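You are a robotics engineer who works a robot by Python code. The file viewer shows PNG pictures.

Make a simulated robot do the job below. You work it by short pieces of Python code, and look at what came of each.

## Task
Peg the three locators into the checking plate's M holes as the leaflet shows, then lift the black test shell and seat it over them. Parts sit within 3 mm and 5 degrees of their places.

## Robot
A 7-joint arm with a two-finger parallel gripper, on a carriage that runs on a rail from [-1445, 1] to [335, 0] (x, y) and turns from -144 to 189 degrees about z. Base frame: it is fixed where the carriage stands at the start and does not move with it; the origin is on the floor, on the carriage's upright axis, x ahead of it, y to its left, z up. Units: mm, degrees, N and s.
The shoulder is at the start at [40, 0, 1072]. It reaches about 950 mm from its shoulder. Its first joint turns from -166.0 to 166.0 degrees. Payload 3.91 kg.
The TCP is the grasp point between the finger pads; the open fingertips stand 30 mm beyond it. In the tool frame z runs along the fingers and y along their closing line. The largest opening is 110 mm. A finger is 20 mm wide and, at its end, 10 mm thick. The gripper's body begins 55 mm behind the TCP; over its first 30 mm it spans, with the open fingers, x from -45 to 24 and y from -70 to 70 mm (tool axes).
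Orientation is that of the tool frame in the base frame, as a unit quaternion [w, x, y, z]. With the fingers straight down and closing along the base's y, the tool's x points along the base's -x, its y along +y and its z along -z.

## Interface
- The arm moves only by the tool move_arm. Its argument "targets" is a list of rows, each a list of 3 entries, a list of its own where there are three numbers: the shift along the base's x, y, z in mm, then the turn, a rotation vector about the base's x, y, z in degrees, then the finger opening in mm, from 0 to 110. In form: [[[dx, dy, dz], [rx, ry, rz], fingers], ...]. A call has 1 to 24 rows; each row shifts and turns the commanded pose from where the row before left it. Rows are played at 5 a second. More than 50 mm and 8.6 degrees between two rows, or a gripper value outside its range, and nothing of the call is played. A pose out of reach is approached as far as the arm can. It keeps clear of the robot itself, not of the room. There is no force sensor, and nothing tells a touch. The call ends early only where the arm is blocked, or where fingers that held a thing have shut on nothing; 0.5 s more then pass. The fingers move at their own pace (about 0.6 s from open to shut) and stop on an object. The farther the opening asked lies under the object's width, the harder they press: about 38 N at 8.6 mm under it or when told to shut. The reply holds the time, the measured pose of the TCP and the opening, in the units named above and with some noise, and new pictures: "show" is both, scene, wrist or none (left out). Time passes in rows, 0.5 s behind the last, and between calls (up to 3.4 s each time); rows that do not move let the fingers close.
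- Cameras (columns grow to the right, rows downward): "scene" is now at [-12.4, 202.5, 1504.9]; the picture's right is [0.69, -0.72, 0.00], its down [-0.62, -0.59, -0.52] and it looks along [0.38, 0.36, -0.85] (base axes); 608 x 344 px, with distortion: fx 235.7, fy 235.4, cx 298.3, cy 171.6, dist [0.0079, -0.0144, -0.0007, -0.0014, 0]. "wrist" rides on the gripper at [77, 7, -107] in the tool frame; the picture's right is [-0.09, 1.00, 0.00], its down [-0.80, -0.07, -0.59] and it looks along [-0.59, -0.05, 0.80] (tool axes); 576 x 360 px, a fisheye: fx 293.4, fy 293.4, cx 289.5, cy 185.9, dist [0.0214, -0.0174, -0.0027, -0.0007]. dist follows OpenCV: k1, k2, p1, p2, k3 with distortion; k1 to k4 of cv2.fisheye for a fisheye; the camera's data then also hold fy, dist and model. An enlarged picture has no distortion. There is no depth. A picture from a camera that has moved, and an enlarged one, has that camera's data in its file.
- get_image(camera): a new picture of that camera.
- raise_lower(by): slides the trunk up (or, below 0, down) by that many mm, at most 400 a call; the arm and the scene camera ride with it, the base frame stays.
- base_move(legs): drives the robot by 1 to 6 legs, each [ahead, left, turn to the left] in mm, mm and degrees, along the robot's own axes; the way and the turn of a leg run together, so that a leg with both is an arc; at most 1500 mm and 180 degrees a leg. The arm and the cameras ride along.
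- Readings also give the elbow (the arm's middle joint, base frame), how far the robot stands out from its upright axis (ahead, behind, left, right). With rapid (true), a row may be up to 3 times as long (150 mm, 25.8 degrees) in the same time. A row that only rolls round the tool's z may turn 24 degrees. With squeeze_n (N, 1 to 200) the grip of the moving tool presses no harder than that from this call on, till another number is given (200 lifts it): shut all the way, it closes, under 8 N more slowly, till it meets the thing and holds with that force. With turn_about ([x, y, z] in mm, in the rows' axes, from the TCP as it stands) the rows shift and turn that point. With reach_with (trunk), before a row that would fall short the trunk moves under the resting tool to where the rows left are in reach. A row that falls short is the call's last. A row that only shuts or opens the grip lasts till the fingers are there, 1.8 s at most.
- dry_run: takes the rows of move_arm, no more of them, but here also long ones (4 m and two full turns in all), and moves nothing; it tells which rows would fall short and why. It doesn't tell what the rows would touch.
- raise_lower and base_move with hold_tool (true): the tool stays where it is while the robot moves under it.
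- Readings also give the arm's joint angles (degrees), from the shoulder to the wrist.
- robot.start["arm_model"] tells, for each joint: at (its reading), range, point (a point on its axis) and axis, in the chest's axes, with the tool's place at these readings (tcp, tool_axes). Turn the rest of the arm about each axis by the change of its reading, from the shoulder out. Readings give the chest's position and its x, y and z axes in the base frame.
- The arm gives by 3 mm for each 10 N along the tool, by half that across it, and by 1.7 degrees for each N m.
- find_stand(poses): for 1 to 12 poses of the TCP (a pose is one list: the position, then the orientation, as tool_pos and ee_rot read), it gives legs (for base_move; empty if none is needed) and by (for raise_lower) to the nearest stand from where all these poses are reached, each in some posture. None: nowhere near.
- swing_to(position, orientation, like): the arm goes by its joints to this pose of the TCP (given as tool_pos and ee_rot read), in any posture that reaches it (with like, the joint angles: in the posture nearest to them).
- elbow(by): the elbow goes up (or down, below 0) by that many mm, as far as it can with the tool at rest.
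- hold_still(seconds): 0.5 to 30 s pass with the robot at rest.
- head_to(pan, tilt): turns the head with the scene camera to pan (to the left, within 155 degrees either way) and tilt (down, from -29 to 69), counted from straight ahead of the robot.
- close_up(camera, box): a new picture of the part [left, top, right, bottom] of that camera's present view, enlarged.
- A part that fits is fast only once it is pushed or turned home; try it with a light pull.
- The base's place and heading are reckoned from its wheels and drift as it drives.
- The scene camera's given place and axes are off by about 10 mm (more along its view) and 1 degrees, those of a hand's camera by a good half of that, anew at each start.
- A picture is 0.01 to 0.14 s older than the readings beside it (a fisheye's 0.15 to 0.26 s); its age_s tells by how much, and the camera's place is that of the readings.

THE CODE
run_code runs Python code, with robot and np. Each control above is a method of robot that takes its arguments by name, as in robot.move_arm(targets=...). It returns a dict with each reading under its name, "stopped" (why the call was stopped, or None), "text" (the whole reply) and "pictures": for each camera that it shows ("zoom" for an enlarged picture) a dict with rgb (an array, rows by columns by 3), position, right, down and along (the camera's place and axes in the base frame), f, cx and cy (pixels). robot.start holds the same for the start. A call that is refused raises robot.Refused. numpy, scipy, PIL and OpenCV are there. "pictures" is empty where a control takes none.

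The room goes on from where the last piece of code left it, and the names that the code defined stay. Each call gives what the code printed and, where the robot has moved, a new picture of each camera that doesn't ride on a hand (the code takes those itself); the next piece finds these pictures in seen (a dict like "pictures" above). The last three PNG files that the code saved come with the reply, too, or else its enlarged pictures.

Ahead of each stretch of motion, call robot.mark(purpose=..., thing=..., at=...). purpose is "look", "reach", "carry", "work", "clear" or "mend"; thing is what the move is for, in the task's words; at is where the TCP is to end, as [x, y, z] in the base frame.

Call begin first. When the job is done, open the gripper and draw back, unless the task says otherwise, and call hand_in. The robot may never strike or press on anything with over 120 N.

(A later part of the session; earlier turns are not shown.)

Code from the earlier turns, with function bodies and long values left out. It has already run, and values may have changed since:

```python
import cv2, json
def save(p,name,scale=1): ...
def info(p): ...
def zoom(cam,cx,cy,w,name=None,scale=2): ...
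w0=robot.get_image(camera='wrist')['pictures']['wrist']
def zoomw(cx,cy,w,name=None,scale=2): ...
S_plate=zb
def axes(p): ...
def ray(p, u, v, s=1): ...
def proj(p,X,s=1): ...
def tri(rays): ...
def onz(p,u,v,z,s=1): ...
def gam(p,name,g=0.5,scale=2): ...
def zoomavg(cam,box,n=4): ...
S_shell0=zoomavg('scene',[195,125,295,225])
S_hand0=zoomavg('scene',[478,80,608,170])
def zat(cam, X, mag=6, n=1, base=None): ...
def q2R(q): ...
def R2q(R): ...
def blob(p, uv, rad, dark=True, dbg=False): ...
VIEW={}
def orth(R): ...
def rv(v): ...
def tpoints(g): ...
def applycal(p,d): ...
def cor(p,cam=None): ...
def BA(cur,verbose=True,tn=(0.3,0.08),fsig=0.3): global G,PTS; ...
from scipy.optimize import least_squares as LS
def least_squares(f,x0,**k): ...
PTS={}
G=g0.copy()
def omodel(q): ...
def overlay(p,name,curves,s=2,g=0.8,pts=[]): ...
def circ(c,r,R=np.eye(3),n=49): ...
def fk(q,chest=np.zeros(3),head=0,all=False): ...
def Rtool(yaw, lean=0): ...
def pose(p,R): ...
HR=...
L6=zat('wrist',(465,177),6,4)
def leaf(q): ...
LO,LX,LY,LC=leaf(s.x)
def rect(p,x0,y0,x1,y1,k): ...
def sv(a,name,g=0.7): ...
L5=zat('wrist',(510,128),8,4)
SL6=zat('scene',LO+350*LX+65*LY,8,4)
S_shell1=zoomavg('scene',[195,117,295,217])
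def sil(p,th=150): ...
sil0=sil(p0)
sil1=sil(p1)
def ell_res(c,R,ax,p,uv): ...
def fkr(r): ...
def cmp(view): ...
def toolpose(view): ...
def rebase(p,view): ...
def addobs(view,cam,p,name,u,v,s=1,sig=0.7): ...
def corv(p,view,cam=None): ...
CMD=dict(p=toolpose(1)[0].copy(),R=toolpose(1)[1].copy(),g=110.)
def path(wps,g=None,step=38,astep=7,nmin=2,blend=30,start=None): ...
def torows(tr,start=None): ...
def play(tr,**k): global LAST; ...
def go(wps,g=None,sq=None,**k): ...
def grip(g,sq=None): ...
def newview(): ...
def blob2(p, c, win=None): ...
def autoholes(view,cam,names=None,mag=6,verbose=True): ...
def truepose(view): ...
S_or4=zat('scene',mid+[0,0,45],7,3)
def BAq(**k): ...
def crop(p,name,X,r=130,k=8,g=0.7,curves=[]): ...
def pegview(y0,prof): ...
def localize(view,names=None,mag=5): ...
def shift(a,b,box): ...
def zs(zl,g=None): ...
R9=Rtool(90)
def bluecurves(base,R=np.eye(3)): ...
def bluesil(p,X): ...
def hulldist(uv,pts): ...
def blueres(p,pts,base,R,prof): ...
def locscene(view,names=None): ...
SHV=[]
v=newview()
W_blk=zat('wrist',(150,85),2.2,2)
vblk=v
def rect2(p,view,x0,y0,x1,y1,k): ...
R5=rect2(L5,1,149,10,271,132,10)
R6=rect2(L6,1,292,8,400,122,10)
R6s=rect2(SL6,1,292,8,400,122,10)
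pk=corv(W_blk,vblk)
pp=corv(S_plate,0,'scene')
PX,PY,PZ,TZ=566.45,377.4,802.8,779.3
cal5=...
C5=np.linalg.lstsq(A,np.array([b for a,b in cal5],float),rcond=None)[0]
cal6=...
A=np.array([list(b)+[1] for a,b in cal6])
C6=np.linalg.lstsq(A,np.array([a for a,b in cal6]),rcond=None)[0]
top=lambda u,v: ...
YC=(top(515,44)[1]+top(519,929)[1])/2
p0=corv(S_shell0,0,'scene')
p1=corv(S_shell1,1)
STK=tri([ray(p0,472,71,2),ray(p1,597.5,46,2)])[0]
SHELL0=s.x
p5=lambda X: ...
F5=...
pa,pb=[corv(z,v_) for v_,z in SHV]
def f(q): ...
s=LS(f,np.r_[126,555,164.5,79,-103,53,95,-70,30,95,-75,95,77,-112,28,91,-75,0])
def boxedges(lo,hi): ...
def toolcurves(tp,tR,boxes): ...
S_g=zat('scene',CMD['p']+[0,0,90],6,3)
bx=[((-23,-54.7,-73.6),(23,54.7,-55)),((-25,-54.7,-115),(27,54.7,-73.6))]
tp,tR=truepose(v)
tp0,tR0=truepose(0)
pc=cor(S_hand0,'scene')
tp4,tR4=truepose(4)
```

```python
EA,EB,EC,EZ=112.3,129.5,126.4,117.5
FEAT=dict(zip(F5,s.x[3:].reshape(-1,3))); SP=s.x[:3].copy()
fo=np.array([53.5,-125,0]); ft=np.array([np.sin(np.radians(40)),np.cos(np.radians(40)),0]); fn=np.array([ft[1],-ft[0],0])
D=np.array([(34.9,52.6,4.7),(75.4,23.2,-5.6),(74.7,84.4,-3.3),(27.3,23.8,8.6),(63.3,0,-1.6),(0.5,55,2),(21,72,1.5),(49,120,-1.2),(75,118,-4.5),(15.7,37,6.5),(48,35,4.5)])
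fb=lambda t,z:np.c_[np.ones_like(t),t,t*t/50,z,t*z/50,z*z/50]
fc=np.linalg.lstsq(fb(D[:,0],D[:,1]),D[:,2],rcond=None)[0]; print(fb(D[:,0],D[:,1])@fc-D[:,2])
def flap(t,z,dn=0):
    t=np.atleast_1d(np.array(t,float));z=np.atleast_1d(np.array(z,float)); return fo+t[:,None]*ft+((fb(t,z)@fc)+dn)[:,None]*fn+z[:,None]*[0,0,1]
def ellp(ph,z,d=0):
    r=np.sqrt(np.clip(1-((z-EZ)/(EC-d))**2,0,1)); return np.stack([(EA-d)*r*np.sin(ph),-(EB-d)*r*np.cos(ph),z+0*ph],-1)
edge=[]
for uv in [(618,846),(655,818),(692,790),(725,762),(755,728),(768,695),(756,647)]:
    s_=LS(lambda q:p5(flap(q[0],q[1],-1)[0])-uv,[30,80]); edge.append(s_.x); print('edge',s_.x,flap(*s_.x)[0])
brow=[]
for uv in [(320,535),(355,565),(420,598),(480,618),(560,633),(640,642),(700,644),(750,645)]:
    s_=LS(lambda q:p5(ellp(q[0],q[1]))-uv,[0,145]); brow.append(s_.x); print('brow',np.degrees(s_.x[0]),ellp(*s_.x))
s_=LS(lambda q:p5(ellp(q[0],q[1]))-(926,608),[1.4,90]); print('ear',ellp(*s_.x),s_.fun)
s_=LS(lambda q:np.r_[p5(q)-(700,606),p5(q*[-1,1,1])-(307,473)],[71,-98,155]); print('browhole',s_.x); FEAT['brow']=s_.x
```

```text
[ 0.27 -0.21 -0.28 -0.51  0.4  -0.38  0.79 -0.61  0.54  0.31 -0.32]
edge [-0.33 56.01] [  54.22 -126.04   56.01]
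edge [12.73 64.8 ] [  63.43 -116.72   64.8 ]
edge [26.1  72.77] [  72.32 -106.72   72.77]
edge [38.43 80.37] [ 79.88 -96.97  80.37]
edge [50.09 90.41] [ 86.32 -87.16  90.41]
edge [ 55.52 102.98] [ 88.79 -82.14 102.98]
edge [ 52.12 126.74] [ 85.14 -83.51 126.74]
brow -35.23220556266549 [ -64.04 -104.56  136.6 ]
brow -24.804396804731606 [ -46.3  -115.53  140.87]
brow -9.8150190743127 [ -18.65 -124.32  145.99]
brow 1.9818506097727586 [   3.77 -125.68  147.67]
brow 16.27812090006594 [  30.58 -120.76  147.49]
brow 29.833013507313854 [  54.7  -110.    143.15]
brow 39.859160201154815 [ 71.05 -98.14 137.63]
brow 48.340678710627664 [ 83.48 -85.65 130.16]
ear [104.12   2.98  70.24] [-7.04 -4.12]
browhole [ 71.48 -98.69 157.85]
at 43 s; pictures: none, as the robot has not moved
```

```python
edge=np.array(edge)
def tedge(z): return np.interp(z,np.r_[0,24,55,edge[:,1]],np.r_[63,27,0,edge[:,0]])
tt,zz=np.meshgrid(np.arange(0,80,1.),np.arange(0,128,1.)); m=tt>=tedge(zz); FT,FZ=tt[m],zz[m]; FLM=flap(FT,FZ,-2)
ph,zz=np.meshgrid(np.radians(np.arange(-180,180,1.5)),np.arange(0,243,2.)); zb=np.interp(np.abs(np.degrees(ph)),[0,16,30,40,48,52,60,61,100,180],[147.5,146,141.5,136.5,130,127,127,10,30,0]); m=zz>=zb
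def lowp(ph,z,d):
    X=ellp(ph,np.maximum(z,EZ),d); k=1-0.33*(np.clip(EZ-z,0,None)/EZ)**2*np.clip((np.abs(ph)-1.05)/1.6,0,1); X[...,:2]*=k[...,None]; X[...,2]=z; return X
DOME=np.vstack([lowp(ph[m],zz[m],0),lowp(ph[m],zz[m],4)]); OTH=np.vstack([flap(FT,FZ,0),flap(FT,FZ,-4)])[::3]*[-1,1,1]
SHP=np.vstack([DOME,OTH]); SHF=SHP[SHP[:,1]<-40]
xx,yy,zz=np.meshgrid(np.arange(-49.5,50,1.5),np.linspace(38.7,51.8,5)-YC,np.arange(0,84.1,1.5)); m=zz<=84-np.clip(np.abs(xx)-33.5,0,None)*22.6/16+.01; BLK=np.c_[xx[m],yy[m],zz[m]]
BLU=np.vstack([circ([sx*71.4,482.7-PY-YC,z],np.interp(z,[0,27,59],[15.8,15.8,6.4])) for sx in(1,-1) for z in np.arange(0,59.1,1.475)])
def boxd(P,lo,hi):
    q=np.abs(P-(np.array(lo)+hi)/2)-(np.array(hi)-lo)/2; return np.linalg.norm(np.clip(q,0,None),axis=1)+np.minimum(q.max(1),0)
def cyld(P,r,z0,z1):
    q=np.c_[np.hypot(P[:,0],P[:,1])-r,np.abs(P[:,2]-(z0+z1)/2)-(z1-z0)/2]; return np.linalg.norm(np.clip(q,0,None),axis=1)+np.minimum(q.max(1),0)
def handd(X,p,R,g):
    P=(X-p)@R; Q=P.copy(); Q[:,1]=np.abs(Q[:,1])-g/2
    return dict(fing=min(boxd(Q,(-10,0,0),(10,10,30)).min(),boxd(Q,(-10,0,-55),(10,15.5,5)).min()),
      body=min(boxd(P,(-23.5,-55,-100),(23.5,55,-55)).min(),cyld(P,33,-135,-100).min(),cyld(P,46,-250,-125).min()),
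      brk=boxd(P,(-47,-25,-115),(-23,25,-72)).min(),cam=min(boxd(P,(62,-14,-138),(105,26,-92)).min(),boxd(P,(25,-6,-130),(70,16,-105)).min()))
def grasp(tf,zf,th,up=1):
    c,s_=np.cos(np.radians(th)),np.sin(np.radians(th)); a=(FT-tf)*c-(FZ-zf)*s_; b=(FT-tf)*s_+(FZ-zf)*c; m=(a<=0)&(np.abs(b)<=9.6)
    X=FLM[m]; cen=X.mean(0); n=np.linalg.svd(X-cen,full_matrices=False)[2][2]; n*=np.sign(n@fn)
    t=np.cross([0,0,1],n); t/=np.linalg.norm(t); u=np.cross(n,t); z=c*t-s_*u; x=(s_*t+c*u)*up; R=np.c_[x,np.cross(z,x),z]
    tip=flap(tf,zf,-2)[0]; tip-=n*((tip-cen)@n); chord=max((FT[m]==k).sum() for k in np.unique(FT[m]))
    return tip-30*z,R,dict(area=int(m.sum()),chord=int(chord),az=round(float(np.degrees(np.arctan2(t[0],t[1]))),1),tilt=round(float(np.degrees(np.arcsin(n[2]))),1),sag=round(float(np.ptp((X-cen)@n)),1))
for th in (20,30,35,40,45,50):
  for tf,zf in [(35,55),(40,58),(45,55),(45,62),(52,60),(52,68),(60,66),(65,75)]:
    p,R,d=grasp(tf,zf,th); a=handd(SHF,p,R,12); b=handd(BLK,p,R,12); c=handd(BLU,p,R,12)
    print(th,tf,zf,d,'shell',{k:round(x,1) for k,x in a.items() if x<12},'blk',{k:round(x,1) for k,x in b.items() if x<12},'blue',round(c['fing'],1))
```

```text
20 35 55 {'area': 485, 'chord': 21, 'az': 44.1, 'tilt': 7.0, 'sag': 1.6} shell {} blk {'fing': np.float64(-7.7), 'body': np.float64(-13.4)} blue 11.7
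20 40 58 {'area': 488, 'chord': 21, 'az': 42.2, 'tilt': 6.3, 'sag': 1.5} shell {} blk {'fing': np.float64(-7.7), 'body': np.float64(-13.2)} blue 8.9
20 45 55 {'area': 616, 'chord': 21, 'az': 41.0, 'tilt': 5.6, 'sag': 2.2} shell {} blk {'fing': np.float64(-7.7), 'body': np.float64(-14.6)} blue 4.8
20 45 62 {'area': 470, 'chord': 21, 'az': 40.3, 'tilt': 5.6, 'sag': 1.6} shell {} blk {'fing': np.float64(-7.7), 'body': np.float64(-12.6)} blue 6.5
20 52 60 {'area': 602, 'chord': 21, 'az': 38.3, 'tilt': 4.6, 'sag': 2.2} shell {} blk {'fing': np.float64(-7.7), 'body': np.float64(-14.6)} blue 1.5
20 52 68 {'area': 434, 'chord': 21, 'az': 37.5, 'tilt': 4.6, 'sag': 1.3} shell {} blk {'fing': np.float64(-4.1), 'body': np.float64(-9.8)} blue 3.3
20 60 66 {'area': 579, 'chord': 21, 'az': 35.2, 'tilt': 3.4, 'sag': 2.1} shell {} blk {'fing': np.float64(-2.3), 'body': np.float64(-10.3)} blue -0.2
20 65 75 {'area': 476, 'chord': 21, 'az': 32.8, 'tilt': 2.7, 'sag': 1.5} shell {'fing': np.float64(9.1)} blk {'fing': np.float64(6.2), 'body': np.float64(-3.3)} blue 5.9
30 35 55 {'area': 433, 'chord': 23, 'az': 43.2, 'tilt': 7.1, 'sag': 1.1} shell {} blk {'fing': np.float64(-7.7), 'body': np.float64(-9.0)} blue 10.3
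30 40 58 {'area': 435, 'chord': 23, 'az': 41.3, 'tilt': 6.4, 'sag': 1.3} shell {} blk {'fing': np.float64(-7.0), 'body': np.float64(-6.6)} blue 8.0
30 45 55 {'area': 549, 'chord': 23, 'az': 39.9, 'tilt': 5.7, 'sag': 1.8} shell {} blk {'fing': np.float64(-6.5), 'body': np.float64(-8.2)} blue 3.9
30 45 62 {'area': 418, 'chord': 23, 'az': 39.4, 'tilt': 5.6, 'sag': 1.1} shell {'body': np.float64(9.6)} blk {'fing': np.float64(-2.7), 'body': np.float64(-3.4)} blue 6.4
30 52 60 {'area': 536, 'chord': 23, 'az': 37.2, 'tilt': 4.7, 'sag': 1.8} shell {'body': np.float64(9.3)} blk {'fing': np.float64(-1.1), 'body': np.float64(-3.9)} blue 1.7
30 52 68 {'area': 389, 'chord': 23, 'az': 36.6, 'tilt': 4.6, 'sag': 1.1} shell {'body': np.float64(3.1)} blk {'fing': np.float64(5.7), 'body': np.float64(2.0)} blue 4.3
30 60 66 {'area': 521, 'chord': 23, 'az': 34.1, 'tilt': 3.5, 'sag': 1.5} shell {'body': np.float64(2.4)} blk {'fing': np.float64(7.8), 'body': np.float64(1.3)} blue -0.1
30 65 75 {'area': 440, 'chord': 23, 'az': 32.0, 'tilt': 2.8, 'sag': 1.1} shell {'fing': np.float64(7.6), 'body': np.float64(-5.0)} blk {'body': np.float64(11.0)} blue 6.6
35 35 55 {'area': 417, 'chord': 24, 'az': 42.8, 'tilt': 7.1, 'sag': 1.1} shell {'body': np.float64(5.7), 'cam': np.float64(11.1)} blk {'fing': np.float64(-7.7), 'body': np.float64(-4.1)} blue 9.7
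35 40 58 {'area': 418, 'chord': 24, 'az': 40.9, 'tilt': 6.3, 'sag': 1.1} shell {'body': np.float64(3.5)} blk {'fing': np.float64(-3.4), 'body': np.float64(-1.6)} blue 7.5
35 45 55 {'area': 527, 'chord': 24, 'az': 39.4, 'tilt': 5.7, 'sag': 1.7} shell {'body': np.float64(5.1), 'cam': np.float64(11.0)} blk {'fing': np.float64(-3.2), 'body': np.float64(-2.9)} blue 3.5
35 45 62 {'area': 401, 'chord': 24, 'az': 39.0, 'tilt': 5.6, 'sag': 1.1} shell {'body': np.float64(-0.7)} blk {'fing': np.float64(2.4), 'body': np.float64(2.4)} blue 6.3
35 52 60 {'area': 514, 'chord': 24, 'az': 36.7, 'tilt': 4.6, 'sag': 1.6} shell {'body': np.float64(-0.6)} blk {'fing': np.float64(4.5), 'body': np.float64(1.5)} blue 1.7
35 52 68 {'area': 375, 'chord': 24, 'az': 36.2, 'tilt': 4.6, 'sag': 0.9} shell {'body': np.float64(-5.6)} blk {'fing': np.float64(11.0), 'body': np.float64(9.5)} blue 4.8
35 60 66 {'area': 504, 'chord': 24, 'az': 33.6, 'tilt': 3.5, 'sag': 1.4} shell {'fing': np.float64(11.8), 'body': np.float64(-6.3)} blk {'body': np.float64(8.8)} blue 0.0
35 65 75 {'area': 433, 'chord': 24, 'az': 31.7, 'tilt': 2.8, 'sag': 1.0} shell {'fing': np.float64(6.9), 'body': np.float64(-12.8)} blk {} blue 7.1
40 35 55 {'area': 403, 'chord': 25, 'az': 42.4, 'tilt': 7.0, 'sag': 1.0} shell {'body': np.float64(-1.2), 'cam': np.float64(7.7)} blk {'fing': np.float64(-3.6), 'body': np.float64(1.2)} blue 9.2
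40 40 58 {'area': 403, 'chord': 25, 'az': 40.5, 'tilt': 6.3, 'sag': 1.0} shell {'body': np.float64(-4.2), 'cam': np.float64(9.2)} blk {'fing': np.float64(1.5), 'body': np.float64(4.9)} blue 7.0
40 45 55 {'area': 508, 'chord': 25, 'az': 38.8, 'tilt': 5.6, 'sag': 1.5} shell {'body': np.float64(-2.8), 'cam': np.float64(8.0)} blk {'fing': np.float64(2.1), 'body': np.float64(2.8)} blue 3.0
40 45 62 {'area': 387, 'chord': 25, 'az': 38.5, 'tilt': 5.6, 'sag': 1.0} shell {'body': np.float64(-7.6), 'cam': np.float64(11.3)} blk {'fing': np.float64(7.4), 'body': np.float64(9.7)} blue 6.2
40 52 60 {'area': 496, 'chord': 25, 'az': 36.1, 'tilt': 4.6, 'sag': 1.4} shell {'body': np.float64(-6.9), 'cam': np.float64(10.6)} blk {'fing': np.float64(10.0), 'body': np.float64(8.9)} blue 1.6
40 52 68 {'area': 365, 'chord': 25, 'az': 35.8, 'tilt': 4.5, 'sag': 0.9} shell {'body': np.float64(-12.5)} blk {} blue 5.3
40 60 66 {'area': 490, 'chord': 25, 'az': 33.1, 'tilt': 3.4, 'sag': 1.4} shell {'fing': np.float64(11.2), 'body': np.float64(-12.1)} blk {} blue 0.3
40 65 75 {'area': 430, 'chord': 25, 'az': 31.3, 'tilt': 2.8, 'sag': 0.9} shell {'fing': np.float64(6.2), 'body': np.float64(-18.4)} blk {} blue 7.6
45 35 55 {'area': 390, 'chord': 26, 'az': 42.0, 'tilt': 6.9, 'sag': 0.9} shell {'body': np.float64(-7.4), 'cam': np.float64(4.6)} blk {'fing': np.float64(1.1), 'body': np.float64(8.4)} blue 8.6
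45 40 58 {'area': 391, 'chord': 26, 'az': 40.1, 'tilt': 6.2, 'sag': 0.9} shell {'body': np.float64(-10.0), 'cam': np.float64(6.4)} blk {'fing': np.float64(6.4)} blue 6.4
45 45 55 {'area': 493, 'chord': 27, 'az': 38.4, 'tilt': 5.5, 'sag': 1.3} shell {'body': np.float64(-8.4), 'cam': np.float64(5.3)} blk {'fing': np.float64(7.4), 'body': np.float64(10.0)} blue 2.5
45 45 62 {'area': 375, 'chord': 25, 'az': 38.2, 'tilt': 5.5, 'sag': 0.8} shell {'body': np.float64(-13.2), 'cam': np.float64(8.7)} blk {} blue 6.0
45 52 60 {'area': 482, 'chord': 27, 'az': 35.7, 'tilt': 4.5, 'sag': 1.2} shell {'body': np.float64(-12.2), 'cam': np.float64(8.4)} blk {} blue 1.5
45 52 68 {'area': 356, 'chord': 25, 'az': 35.5, 'tilt': 4.4, 'sag': 0.8} shell {'fing': np.float64(10.0), 'body': np.float64(-17.8)} blk {} blue 5.8
45 60 66 {'area': 480, 'chord': 27, 'az': 32.7, 'tilt': 3.3, 'sag': 1.2} shell {'fing': np.float64(10.3), 'body': np.float64(-17.0)} blk {} blue 0.6
45 65 75 {'area': 431, 'chord': 27, 'az': 31.1, 'tilt': 2.7, 'sag': 0.9} shell {'fing': np.float64(0.8), 'body': np.float64(-21.9)} blk {} blue 8.2
50 35 55 {'area': 386, 'chord': 25, 'az': 41.5, 'tilt': 6.8, 'sag': 0.9} shell {'body': np.float64(-12.7), 'cam': np.float64(2.0)} blk {'fing': np.float64(5.7)} blue 8.0
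50 40 58 {'area': 387, 'chord': 25, 'az': 39.6, 'tilt': 6.1, 'sag': 0.9} shell {'body': np.float64(-14.8), 'cam': np.float64(4.1)} blk {'fing': np.float64(11.1)} blue 5.8
50 45 55 {'area': 487, 'chord': 30, 'az': 37.8, 'tilt': 5.4, 'sag': 1.2} shell {'body': np.float64(-13.0), 'cam': np.float64(3.2)} blk {} blue 2.0
50 45 62 {'area': 372, 'chord': 24, 'az': 37.8, 'tilt': 5.4, 'sag': 0.9} shell {'fing': np.float64(11.8), 'body': np.float64(-18.0), 'cam': np.float64(6.6)} blk {} blue 5.8
50 52 60 {'area': 479, 'chord': 30, 'az': 35.2, 'tilt': 4.4, 'sag': 1.2} shell {'body': np.float64(-17.3), 'cam': np.float64(6.4)} blk {} blue 1.5
50 52 68 {'area': 355, 'chord': 24, 'az': 35.1, 'tilt': 4.3, 'sag': 0.8} shell {'fing': np.float64(5.4), 'body': np.float64(-22.3), 'cam': np.float64(10.8)} blk {} blue 6.3
50 60 66 {'area': 481, 'chord': 30, 'az': 32.3, 'tilt': 3.2, 'sag': 1.1} shell {'fing': np.float64(5.2), 'body': np.float64(-21.9), 'cam': np.float64(10.5)} blk {} blue 1.2
50 65 75 {'area': 442, 'chord': 30, 'az': 30.7, 'tilt': 2.6, 'sag': 0.9} shell {'fing': np.float64(-2.4), 'body': np.float64(-22.0)} blk {} blue 8.9
at 43 s; pictures: none, as the robot has not moved
```

```python
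tt,zz=np.meshgrid(np.arange(0,105,1.),np.arange(0,128,1.)); m=tt>=tedge(zz); FT,FZ=tt[m],zz[m]
ex=[ellp(np.radians(a),np.array(112.)) for a in (62,70,76)]+[np.array([95.1,-73.8,60]),np.array([107.5,-38,80])]
D2=np.vstack([D]+[[(X-fo)@ft,X[2],(X-fo)@fn] for X in ex]); fc=np.linalg.lstsq(fb(D2[:,0],D2[:,1]),D2[:,2],rcond=None)[0]; print(fb(D2[:,0],D2[:,1])@fc-D2[:,2])
FLM=flap(FT,FZ,-2)
SHF2=SHF[~((SHF[:,0]>80)&(SHF[:,2]<128))]
fr=lambda d:{k:round(float(x),1) for k,x in d.items() if x<15}
for th in (0,5,10,15,20):
  for tf,zf in [(80,92),(85,96),(85,100),(90,100),(90,105),(95,108)]:
    p,R,d=grasp(tf,zf,th); a=handd(SHF2,p,R,14); b=handd(BLK,p,R,14); c=handd(BLU,p,R,14)
    print(th,tf,zf,d,'shell',fr(a),'blk',fr(b),'own',fr({k:x for k,x in handd(FLM,p,R,14).items() if k!='fing'}))
def shellT(x,y,yaw,z=TZ): return np.array([x,y,z]),rv([0,0,yaw])
gp,gR,_=grasp(88,99,10)
o,Rs=shellT(123.7,554,163.9)
print('direct',robot.find_stand(poses=[pose(o+Rs@gp,Rs@gR)])['text'])
p_,R_,_=grasp(52,68,30); print('direct flap',robot.find_stand(poses=[pose(o+Rs@p_,Rs@R_)])['text'])
```

```text
[ 0.47  0.17 -0.51 -0.91  0.4  -0.32  1.23 -0.79 -0.51  0.04 -0.21  0.75  0.55  0.45  0.24 -1.05]
0 80 92 {'area': 588, 'chord': 19, 'az': 27.9, 'tilt': 1.7, 'sag': 1.7} shell {} blk {'fing': 4.6, 'body': -16.6, 'brk': 2.6} own {'body': 13.1}
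0 85 96 {'area': 633, 'chord': 19, 'az': 26.5, 'tilt': 1.7, 'sag': 1.5} shell {} blk {'fing': 9.8, 'body': -12.7, 'brk': -0.6} own {'body': 13.5}
0 85 100 {'area': 606, 'chord': 19, 'az': 26.7, 'tilt': 2.2, 'sag': 1.3} shell {} blk {'fing': 11.4, 'body': -9.2, 'brk': -0.7} own {}
0 90 100 {'area': 701, 'chord': 19, 'az': 25.5, 'tilt': 1.8, 'sag': 1.7} shell {} blk {'body': -8.9, 'brk': -3.3} own {'body': 13.8, 'brk': 12.1}
0 90 105 {'area': 686, 'chord': 19, 'az': 26.1, 'tilt': 2.4, 'sag': 1.9} shell {'fing': 13.6} blk {'body': -4.6, 'brk': -3.8} own {'brk': 12.1}
0 95 108 {'area': 779, 'chord': 19, 'az': 25.3, 'tilt': 2.4, 'sag': 2.3} shell {'fing': 10.7, 'body': 11.3} blk {'body': -1.7, 'brk': -6.7} own {'brk': 8.2}
5 80 92 {'area': 552, 'chord': 20, 'az': 27.7, 'tilt': 2.1, 'sag': 1.4} shell {} blk {'fing': 8.3, 'body': -8.8, 'brk': 4.2} own {}
5 85 96 {'area': 611, 'chord': 20, 'az': 26.6, 'tilt': 2.1, 'sag': 1.4} shell {} blk {'fing': 13.5, 'body': -4.7, 'brk': 0.6} own {}
5 85 100 {'area': 595, 'chord': 20, 'az': 26.9, 'tilt': 2.5, 'sag': 1.4} shell {'body': 14.1} blk {'body': -0.9, 'brk': 0.2} own {}
5 90 100 {'area': 690, 'chord': 20, 'az': 25.8, 'tilt': 2.2, 'sag': 1.7} shell {'body': 12.5} blk {'body': -0.3, 'brk': -2.1} own {}
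5 90 105 {'area': 684, 'chord': 20, 'az': 26.4, 'tilt': 2.8, 'sag': 1.9} shell {'fing': 10.7, 'body': 8.0} blk {'body': 4.3, 'brk': -1.9} own {}
5 95 108 {'area': 785, 'chord': 20, 'az': 25.7, 'tilt': 2.8, 'sag': 2.6} shell {'fing': 7.5, 'body': 3.9} blk {'body': 7.6, 'brk': -3.9} own {}
10 80 92 {'area': 533, 'chord': 20, 'az': 27.5, 'tilt': 2.3, 'sag': 1.1} shell {} blk {'fing': 13.9, 'body': -1.4, 'brk': 5.2} own {}
10 85 96 {'area': 605, 'chord': 20, 'az': 26.6, 'tilt': 2.5, 'sag': 1.4} shell {'body': 10.4} blk {'body': 2.9, 'brk': 2.2} own {}
10 85 100 {'area': 597, 'chord': 20, 'az': 27.1, 'tilt': 2.9, 'sag': 1.6} shell {'fing': 13.1, 'body': 6.5} blk {'body': 6.7, 'brk': 2.3} own {}
10 90 100 {'area': 693, 'chord': 20, 'az': 25.9, 'tilt': 2.7, 'sag': 2.0} shell {'fing': 12.2, 'body': 5.0} blk {'body': 7.6, 'brk': -0.0} own {}
10 90 105 {'area': 695, 'chord': 20, 'az': 26.6, 'tilt': 3.2, 'sag': 2.2} shell {'fing': 7.8, 'body': 0.8} blk {'body': 12.4, 'brk': -0.6} own {}
10 95 108 {'area': 804, 'chord': 20, 'az': 26.0, 'tilt': 3.2, 'sag': 2.7} shell {'fing': 4.7, 'body': -3.6} blk {'brk': -0.6} own {}
15 80 92 {'area': 529, 'chord': 20, 'az': 27.5, 'tilt': 2.6, 'sag': 1.0} shell {'body': 5.9} blk {'body': 5.8, 'brk': 7.4} own {}
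15 85 96 {'area': 610, 'chord': 20, 'az': 26.7, 'tilt': 2.8, 'sag': 1.6} shell {'fing': 13.9, 'body': 1.3} blk {'body': 10.4, 'brk': 4.6} own {}
15 85 100 {'area': 607, 'chord': 20, 'az': 27.2, 'tilt': 3.3, 'sag': 1.6} shell {'fing': 10.3, 'body': -2.3} blk {'body': 14.1, 'brk': 5.0} own {}
15 90 100 {'area': 707, 'chord': 20, 'az': 26.1, 'tilt': 3.1, 'sag': 2.1} shell {'fing': 8.9, 'body': -3.3} blk {'brk': 1.7} own {}
15 90 105 {'area': 719, 'chord': 20, 'az': 26.9, 'tilt': 3.6, 'sag': 2.2} shell {'fing': 4.9, 'body': -7.5} blk {'brk': 2.0} own {}
15 95 108 {'area': 824, 'chord': 20, 'az': 26.3, 'tilt': 3.4, 'sag': 2.7} shell {'fing': 1.3, 'body': -11.6} blk {'brk': 4.3} own {}
20 80 92 {'area': 534, 'chord': 21, 'az': 27.4, 'tilt': 2.9, 'sag': 1.1} shell {'fing': 14.4, 'body': -3.4} blk {'body': 13.3, 'brk': 10.3} own {}
20 85 96 {'area': 626, 'chord': 21, 'az': 26.7, 'tilt': 3.2, 'sag': 1.7} shell {'fing': 9.0, 'body': -7.7} blk {'brk': 7.8} own {}
20 85 100 {'area': 629, 'chord': 21, 'az': 27.3, 'tilt': 3.6, 'sag': 1.9} shell {'fing': 5.2, 'body': -11.0} blk {'brk': 8.8} own {}
20 90 100 {'area': 735, 'chord': 21, 'az': 26.3, 'tilt': 3.5, 'sag': 2.4} shell {'fing': 4.0, 'body': -12.1} blk {'brk': 6.3} own {}
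20 90 105 {'area': 747, 'chord': 21, 'az': 27.1, 'tilt': 3.8, 'sag': 2.3} shell {'fing': -0.8, 'body': -16.4} blk {'brk': 10.5} own {}
20 95 108 {'area': 809, 'chord': 21, 'az': 26.4, 'tilt': 2.8, 'sag': 2.7} shell {'fing': -4.1, 'body': -20.8} blk {'brk': 13.7} own {}
direct legs: None
by: None
direct flap legs: None
by: None
at 43 s; pictures: scene
```

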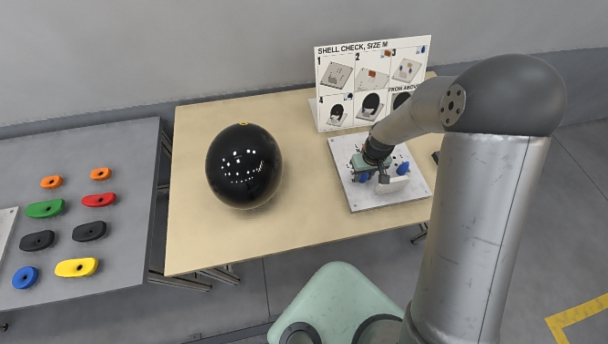

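```python
def Rpoint(az,th):
    a,t=np.radians(az),np.radians(th); z=np.array([np.cos(a)*np.cos(t),np.sin(a)*np.cos(t),-np.sin(t)]); x=np.array([np.cos(a)*np.sin(t),np.sin(a)*np.sin(t),np.cos(t)]); return np.c_[x,np.cross(z,x),z]
TIP=np.array([-53,-125.3,55.5]); COM=np.array([0,10,0.])
def pushsim(x,y,yaw,dyaw,faz=(-62,-75),rho=85):
    c=np.array([x,y,TZ])+rv([0,0,yaw])@COM; out=[]
    for i in range(int(dyaw)+1):
        R=rv([0,0,yaw-i]); o=c-R@COM; tip=o+R@TIP; out.append((o,yaw-i,tip))
        a=np.radians(np.interp(163.9-(yaw-i),[0,45],faz)); F=np.array([np.cos(a),np.sin(a),0]); d=-np.cross(tip-c,F)[2]; c=c+F*rho**2/d*np.radians(1)
    return out
PS=pushsim(123.7,554,163.9,46)
def pushpose(tip,yaw,gap=0):
    R=Rpoint(np.interp(163.9-yaw,[0,45],[193,187]),30); n=R[:,1]*np.sign(R[1,1]); return tip+n*(10+gap)-12*R[:,2],R
ALLS=np.vstack([DOME,OTH,OTH*[-1,1,1]])
FIX=np.vstack([BLK,BLU])+[PX,PY+YC,PZ]
for o,yaw,tip in PS[::9]:
    p,R=pushpose(tip,yaw); print(o,round(yaw),tip,'tcp',p,'wrist',p-205*R[:,2],{k:round(float(x)) for k,x in handd(ALLS@rv([0,0,yaw]).T+o,p,R,0).items()},round(min(handd(FIX,p,R,0).values())))
gp,gR,d=grasp(84,97,12); print(gp,d)
o,yaw,tip=PS[-1]; Rs=rv([0,0,yaw]); G1=(o+Rs@gp,Rs@gR); SEAT=np.array([PX,PY+YC,PZ]); G2=(SEAT+gp,gR)
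pp0,Rp0=pushpose(PS[0][2],163.9,7); p=CMD['p']
seq=[(p+[0,0,80],R9),(pp0-70*Rp0[:,2],Rp0),(pp0,Rp0),pushpose(PS[22][2],PS[22][1]),pushpose(tip,yaw),(G1[0]-90*G1[1][:,2],G1[1]),G1,(G1[0]+[0,0,130],G1[1]),(G2[0]+[0,0,105],G2[1]),G2,(G2[0]-100*gR[:,2],gR)]
for a,b_ in seq: print(a,a-205*b_[:,2])
print(robot.dry_run(targets=torows([(a,b_,21) for a,b_ in seq]))['text'])
```

```text
[123.7 554.  779.3] 164 [209.37 659.69 834.8 ] tcp [217.25 671.77 840.8 ] wrist [390.23 711.71 943.3 ] {'fing': 1, 'body': 38, 'brk': 77, 'cam': 59} 213
[128.97 545.95 779.3 ] 155 [230.11 636.93 834.8 ] tcp [238.24 648.84 840.8 ] wrist [412.03 685.15 943.3 ] {'fing': 1, 'body': 45, 'brk': 81, 'cam': 62} 181
[133.66 537.79 779.3 ] 146 [247.79 611.83 834.8 ] tcp [256.17 623.57 840.8 ] wrist [430.67 656.23 943.3 ] {'fing': 0, 'body': 53, 'brk': 84, 'cam': 63} 150
[137.8  529.46 779.3 ] 137 [262.12 584.73 834.8 ] tcp [270.73 596.3  840.8 ] wrist [445.89 625.29 943.3 ] {'fing': 0, 'body': 59, 'brk': 85, 'cam': 64} 119
[141.41 520.9  779.3 ] 128 [272.84 556.05 834.8 ] tcp [281.7  567.43 840.8 ] wrist [457.42 592.76 943.3 ] {'fing': 0, 'body': 64, 'brk': 86, 'cam': 65} 89
[144.49 512.08 779.3 ] 119 [279.8  526.24 834.8 ] tcp [288.9  537.43 840.8 ] wrist [465.11 559.07 943.3 ] {'fing': -1, 'body': 66, 'brk': 86, 'cam': 64} 62
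[ 87.55 -81.12 103.26] {'area': 585, 'chord': 20, 'az': 27.0, 'tilt': 2.7, 'sag': 1.3}
[494.22 481.98 914.5 ] [ 494.22  481.98 1119.5 ]
[274.74 692.23 875.8 ] [447.72 732.16 978.3 ]
[215.67 678.59 840.8 ] [388.66 718.53 943.3 ]
[263.07 611.67 840.8 ] [437.88 642.7  943.3 ]
[289.43 534.07 840.8 ] [465.65 555.7  943.3 ]
[263.56 626.98 901.25] [464.09 628.27 943.83]
[175.53 626.42 882.56] [376.05 627.7  925.14]
[ 175.53  626.42 1012.56] [ 376.05  627.7  1055.14]
[ 654.    470.32 1011.06] [ 561.31  292.5  1053.64]
[654.   470.32 906.06] [561.31 292.5  948.64]
[608.79 383.58 926.83] [516.09 205.76 969.41]
would fall short: row 11 (row 11: joint 4 at its end (1 is at the shoulder); short by 27.0 mm and 0.0 degrees; the last pose is in reach with the trunk moved by -300.0 mm; with reach_with the robot looks for a place from which the rows are in reach)
at 43 s; pictures: scene
```

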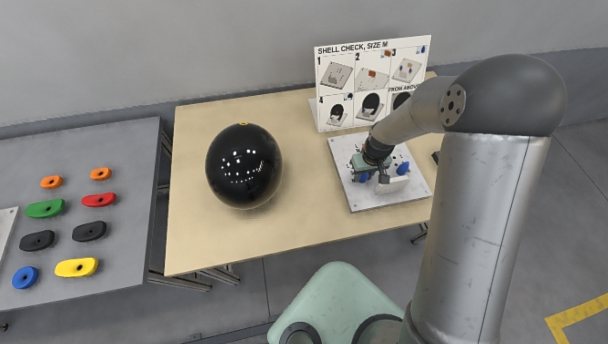

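```python
p=CMD['p'].copy(); pre=pp0-55*Rp0[:,2]
tr=path([(p+[0,0,78],R9),(p+[-25,25,105],Rtool(82)),(pre+[25,-12,22],Rpoint(197,38)),(pre,Rp0)],blend=14,step=36,astep=7.3)
tr=[(a,b_,48 if a[2]<915 and i<6 else 0) for i,(a,b_,g) in enumerate(tr)]
print(len(tr),robot.dry_run(targets=torows(tr))['text'])
SW=ALLS@rv([0,0,163.9]).T+PS[0][0]
print([(round(min(handd(FIX,a,b_,g).values())),round(min(handd(SW,a,b_,g).values()))) for a,b_,g in tr])
robot.mark(purpose='clear',thing='blue locator in the left M hole',at=[494,482,912])
grip(48)
robot.mark(purpose='reach',thing='black test shell (near cheek tip, to swivel it)',at=[float(x) for x in pp0])
play(tr); v=newview(); save(VIEW[v]['w'],'a.png',2); HR.pop('ML'); locscene(v)
z=zat('scene',CMD['p']+[60,0,30],4,3); gam(z,'b.png',.7); S_side=z; vside=v
S_b=zat('scene',[566,520,820],5,2); overlay(corv(S_b,v),'c.png',bluecurves(PTS['ML'])+bluecurves(PTS['MR']),s=2)
```

```text
18 every row is in reach
[(7, 207), (12, 208), (23, 211), (41, 200), (54, 184), (67, 168), (85, 155), (105, 144), (127, 135), (135, 117), (144, 100), (154, 86), (166, 74), (180, 65), (195, 56), (205, 48), (209, 38), (210, 34)]
t 43.6 cmd [494.22 481.98 834.5 ] read [495.1, 482.6, 834.6] fk [493.88 482.39 833.83] drot [ 0.03  0.01 -0.28] grip 47.9 q [-40.7, 40.0, -1.6, 111.8, 2.2, 28.2, -17.2] chest [332.8, 0.3, 1071.3]
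t 47.7 cmd [262.08 689.3  868.3 ] read [261.6, 689.6, 868.3] fk [261.12 689.64 868.03] drot [-0.3   0.09  0.24] grip 0.0 q [-46.4, 77.9, 8.8, 42.0, 47.0, 87.4, 57.6] chest [332.9, 0.4, 1071.1]
scene localized by 4 [-0.11 -0.13  0.13 -0.01 -0.01  0.01] 0.8270005272585953
at 48 s; pictures: scene, a.png, b.png, c.png
```

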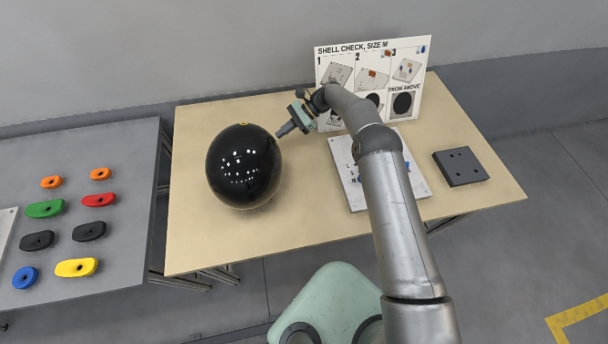

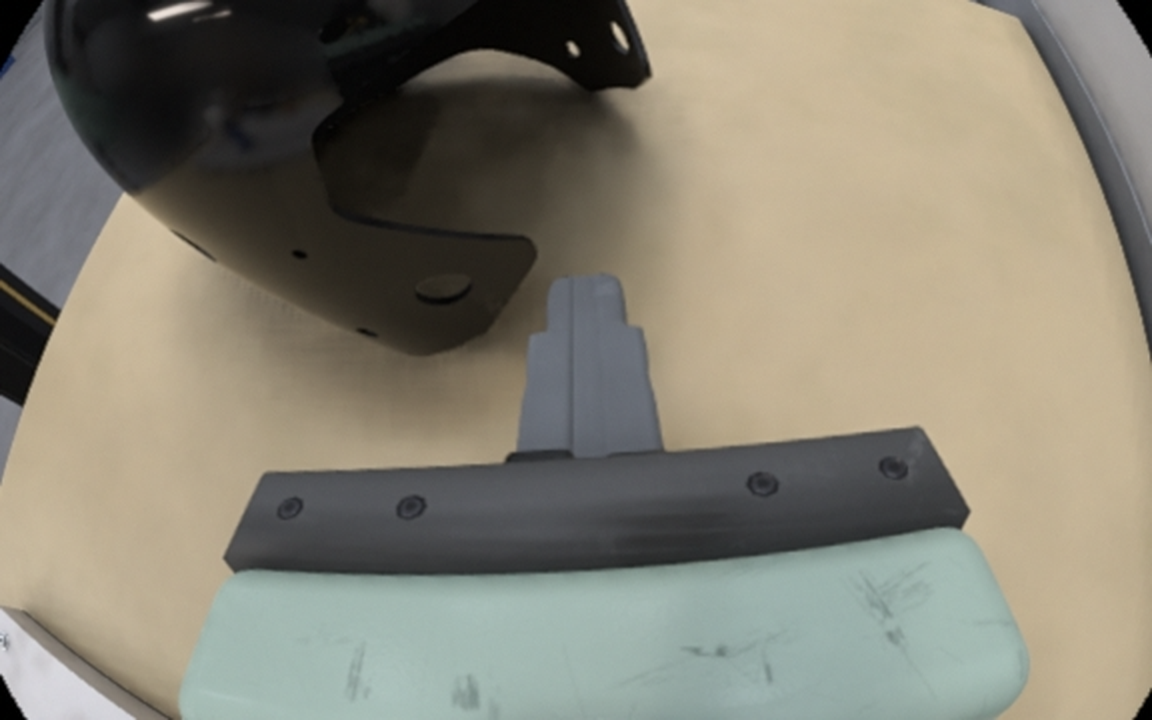

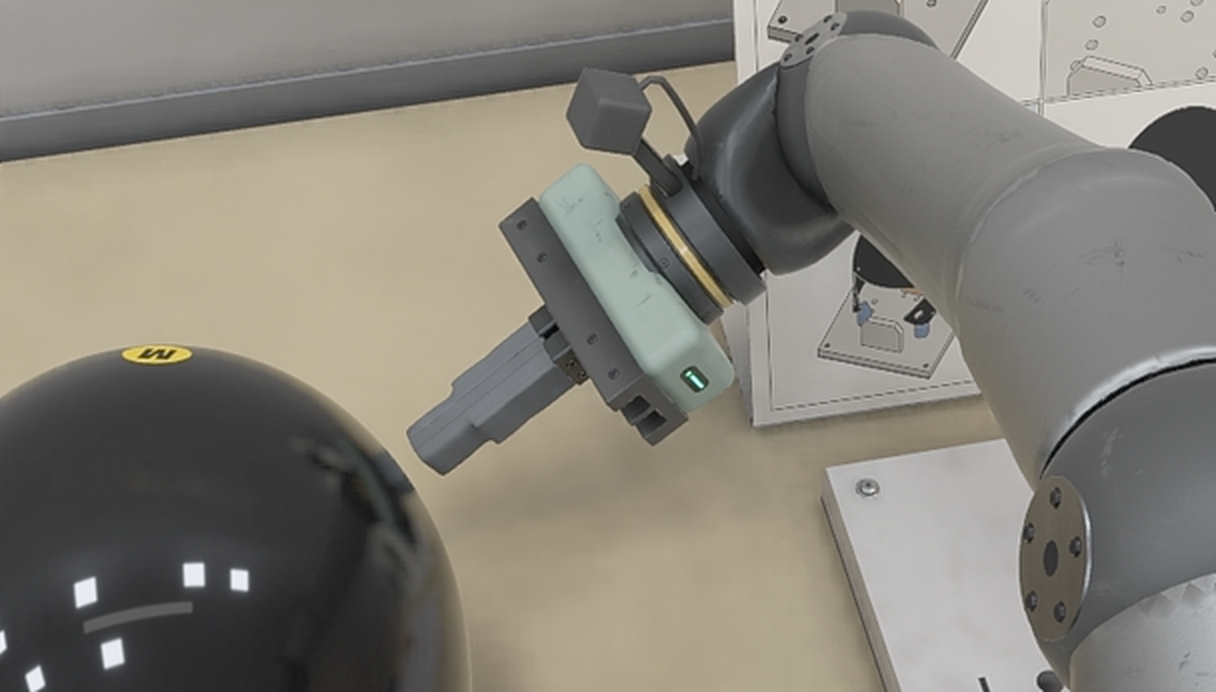

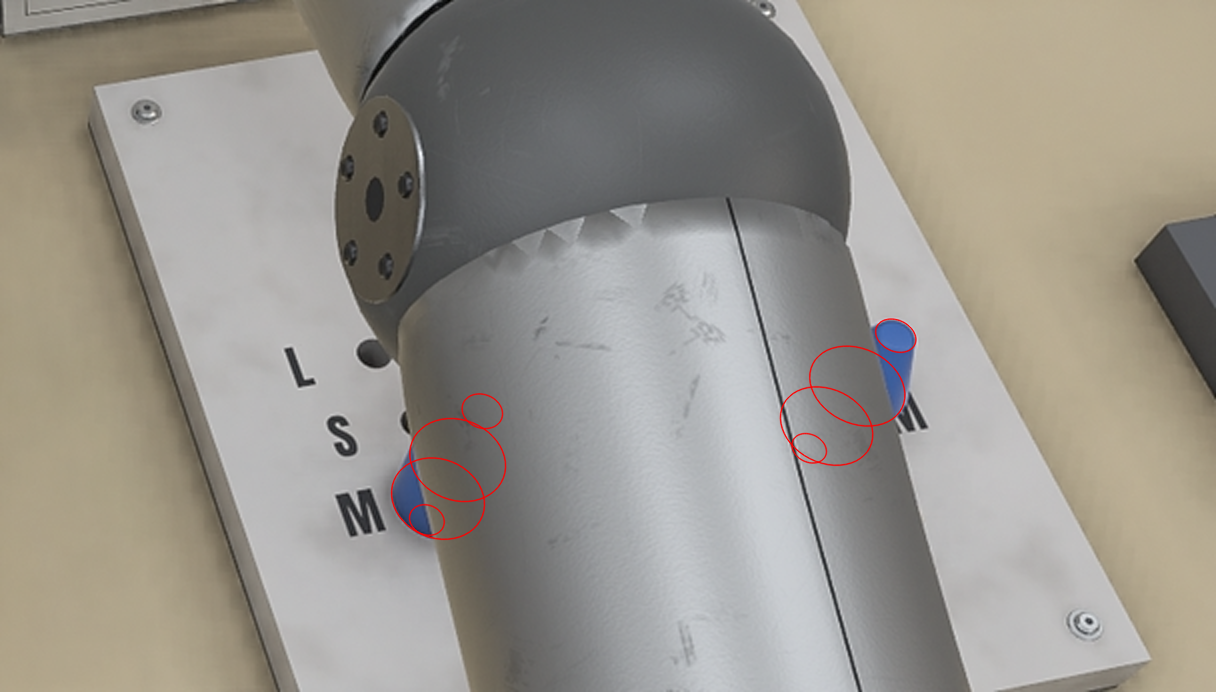

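```python
def shellcurves(o,R):
    z=np.r_[np.linspace(0,24,4),np.linspace(30,56,5),edge[1:,1]]; e=flap(tedge(z),z,0); a=np.linspace(52,0,14); zb=np.interp(a,[0,16,30,40,48,52],[147.5,146,141.5,136.5,130,127])
    c=np.vstack([e,ellp(np.radians(a),zb)]); return [c@R.T+o,(c*[-1,1,1])@R.T+o]
def shellpts(o,R):
    X=np.array([FEAT[k] for k in('big','low','up','brow')]); return [np.vstack([X,X*[-1,1,1]])@R.T+o]
o,Rs=shellT(123.7,554,163.9)
z1=zat('wrist',(205,115),3,4); z2=zat('wrist',(260,35),3.5,4); SHV+= [(v,z1),(v,z2)]
overlay(corv(z1,v),'a.png',shellcurves(o,Rs),g=.5,pts=shellpts(o,Rs)); overlay(corv(z2,v),'b.png',shellcurves(o,Rs),g=.45,pts=shellpts(o,Rs))
tp,tR=toolpose(v); print(proj(corv(S_side,v),np.array([tpoints(G)[k] for k in('T_sLo','T_sLi','T_sRi','T_sRo')])@tR.T+tp,2))
```

```text
[[606.57 374.71]
 [585.08 339.7 ]
 [534.92 257.98]
 [515.12 225.71]]
at 48 s; pictures: a.png, b.png
```

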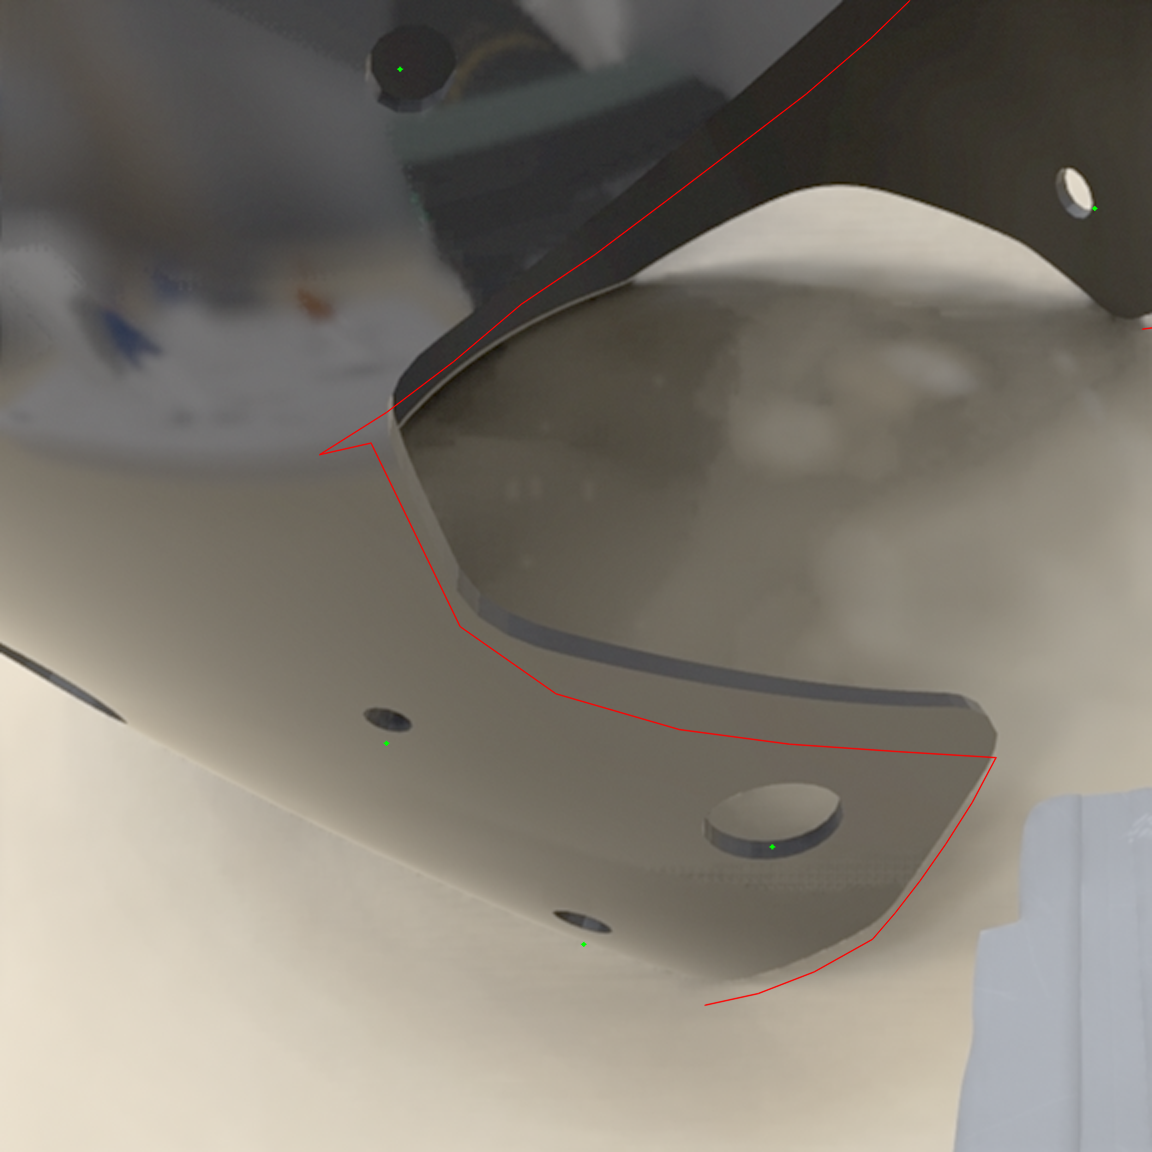

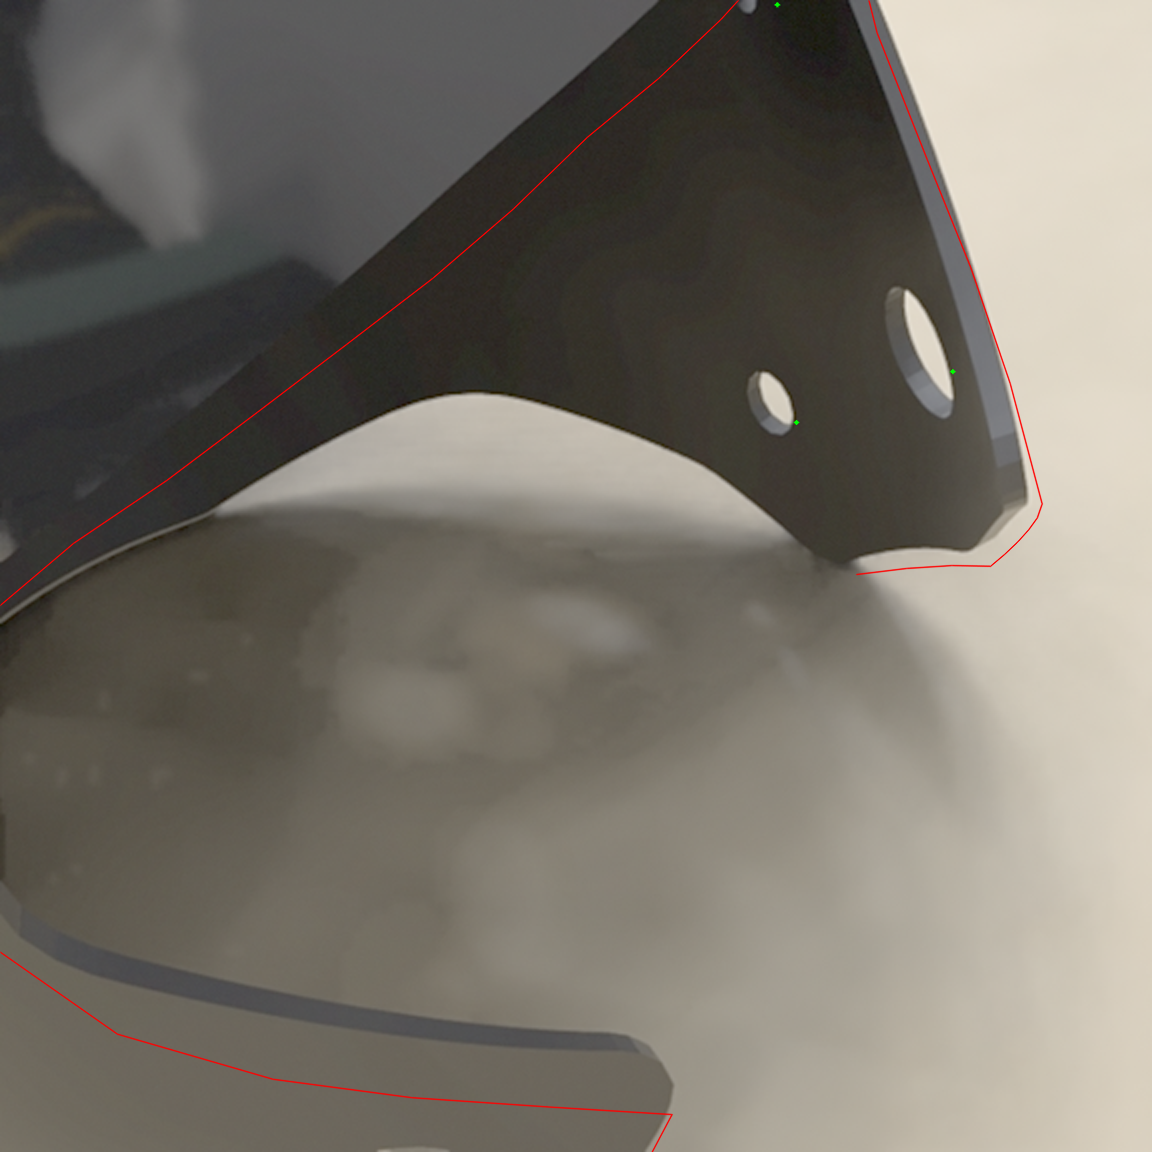

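```python
adj=np.array([-1,0,2.])
robot.mark(purpose='work',thing='black test shell (swivel it so its temple can be pinched)',at=[float(x) for x in pushpose(PS[-1][2],PS[-1][1])[0]])
tr=path([(pp0+adj,Rp0)],g=0,step=22)
for i in (0,2,5,8,11,14,17,20,22):
    p,R=pushpose(PS[i][2],PS[i][1]); tr.append((p+adj,R,0))
play(tr); v=newview(); save(VIEW[v]['w'],'c.png',2); locscene(v)
o,yaw,_=PS[22]; Rs=rv([0,0,yaw])
z1=zat('wrist',(240,110),2.2,3); overlay(corv(z1,v),'a.png',shellcurves(o,Rs),g=.5,pts=shellpts(o,Rs)); PUSH1=(v,z1)
STKL=rv([0,0,163.9]).T@(STK-PS[0][0]); print(STKL)
z=zat('scene',o+[40,30,110],3.2,3); overlay(corv(z,v),'b.png',[],g=.6,pts=[o+Rs@STKL])
```

```text
t 50.5 cmd [262.07 611.67 842.8 ] read [261.7, 611.5, 842.8] fk [263.07 611.55 840.79] drot [0.05 0.23 0.14] grip 0.0 q [-42.9, 66.3, 9.3, 73.8, 50.7, 73.1, 42.5] chest [334.0, 0.1, 1071.9]
scene localized by 7 [-0.06  0.05  0.19  0.    0.   -0.01] 0.6632454573800336
[  0.62 -78.23 220.41]
at 51 s; pictures: scene, c.png, a.png, b.png
```

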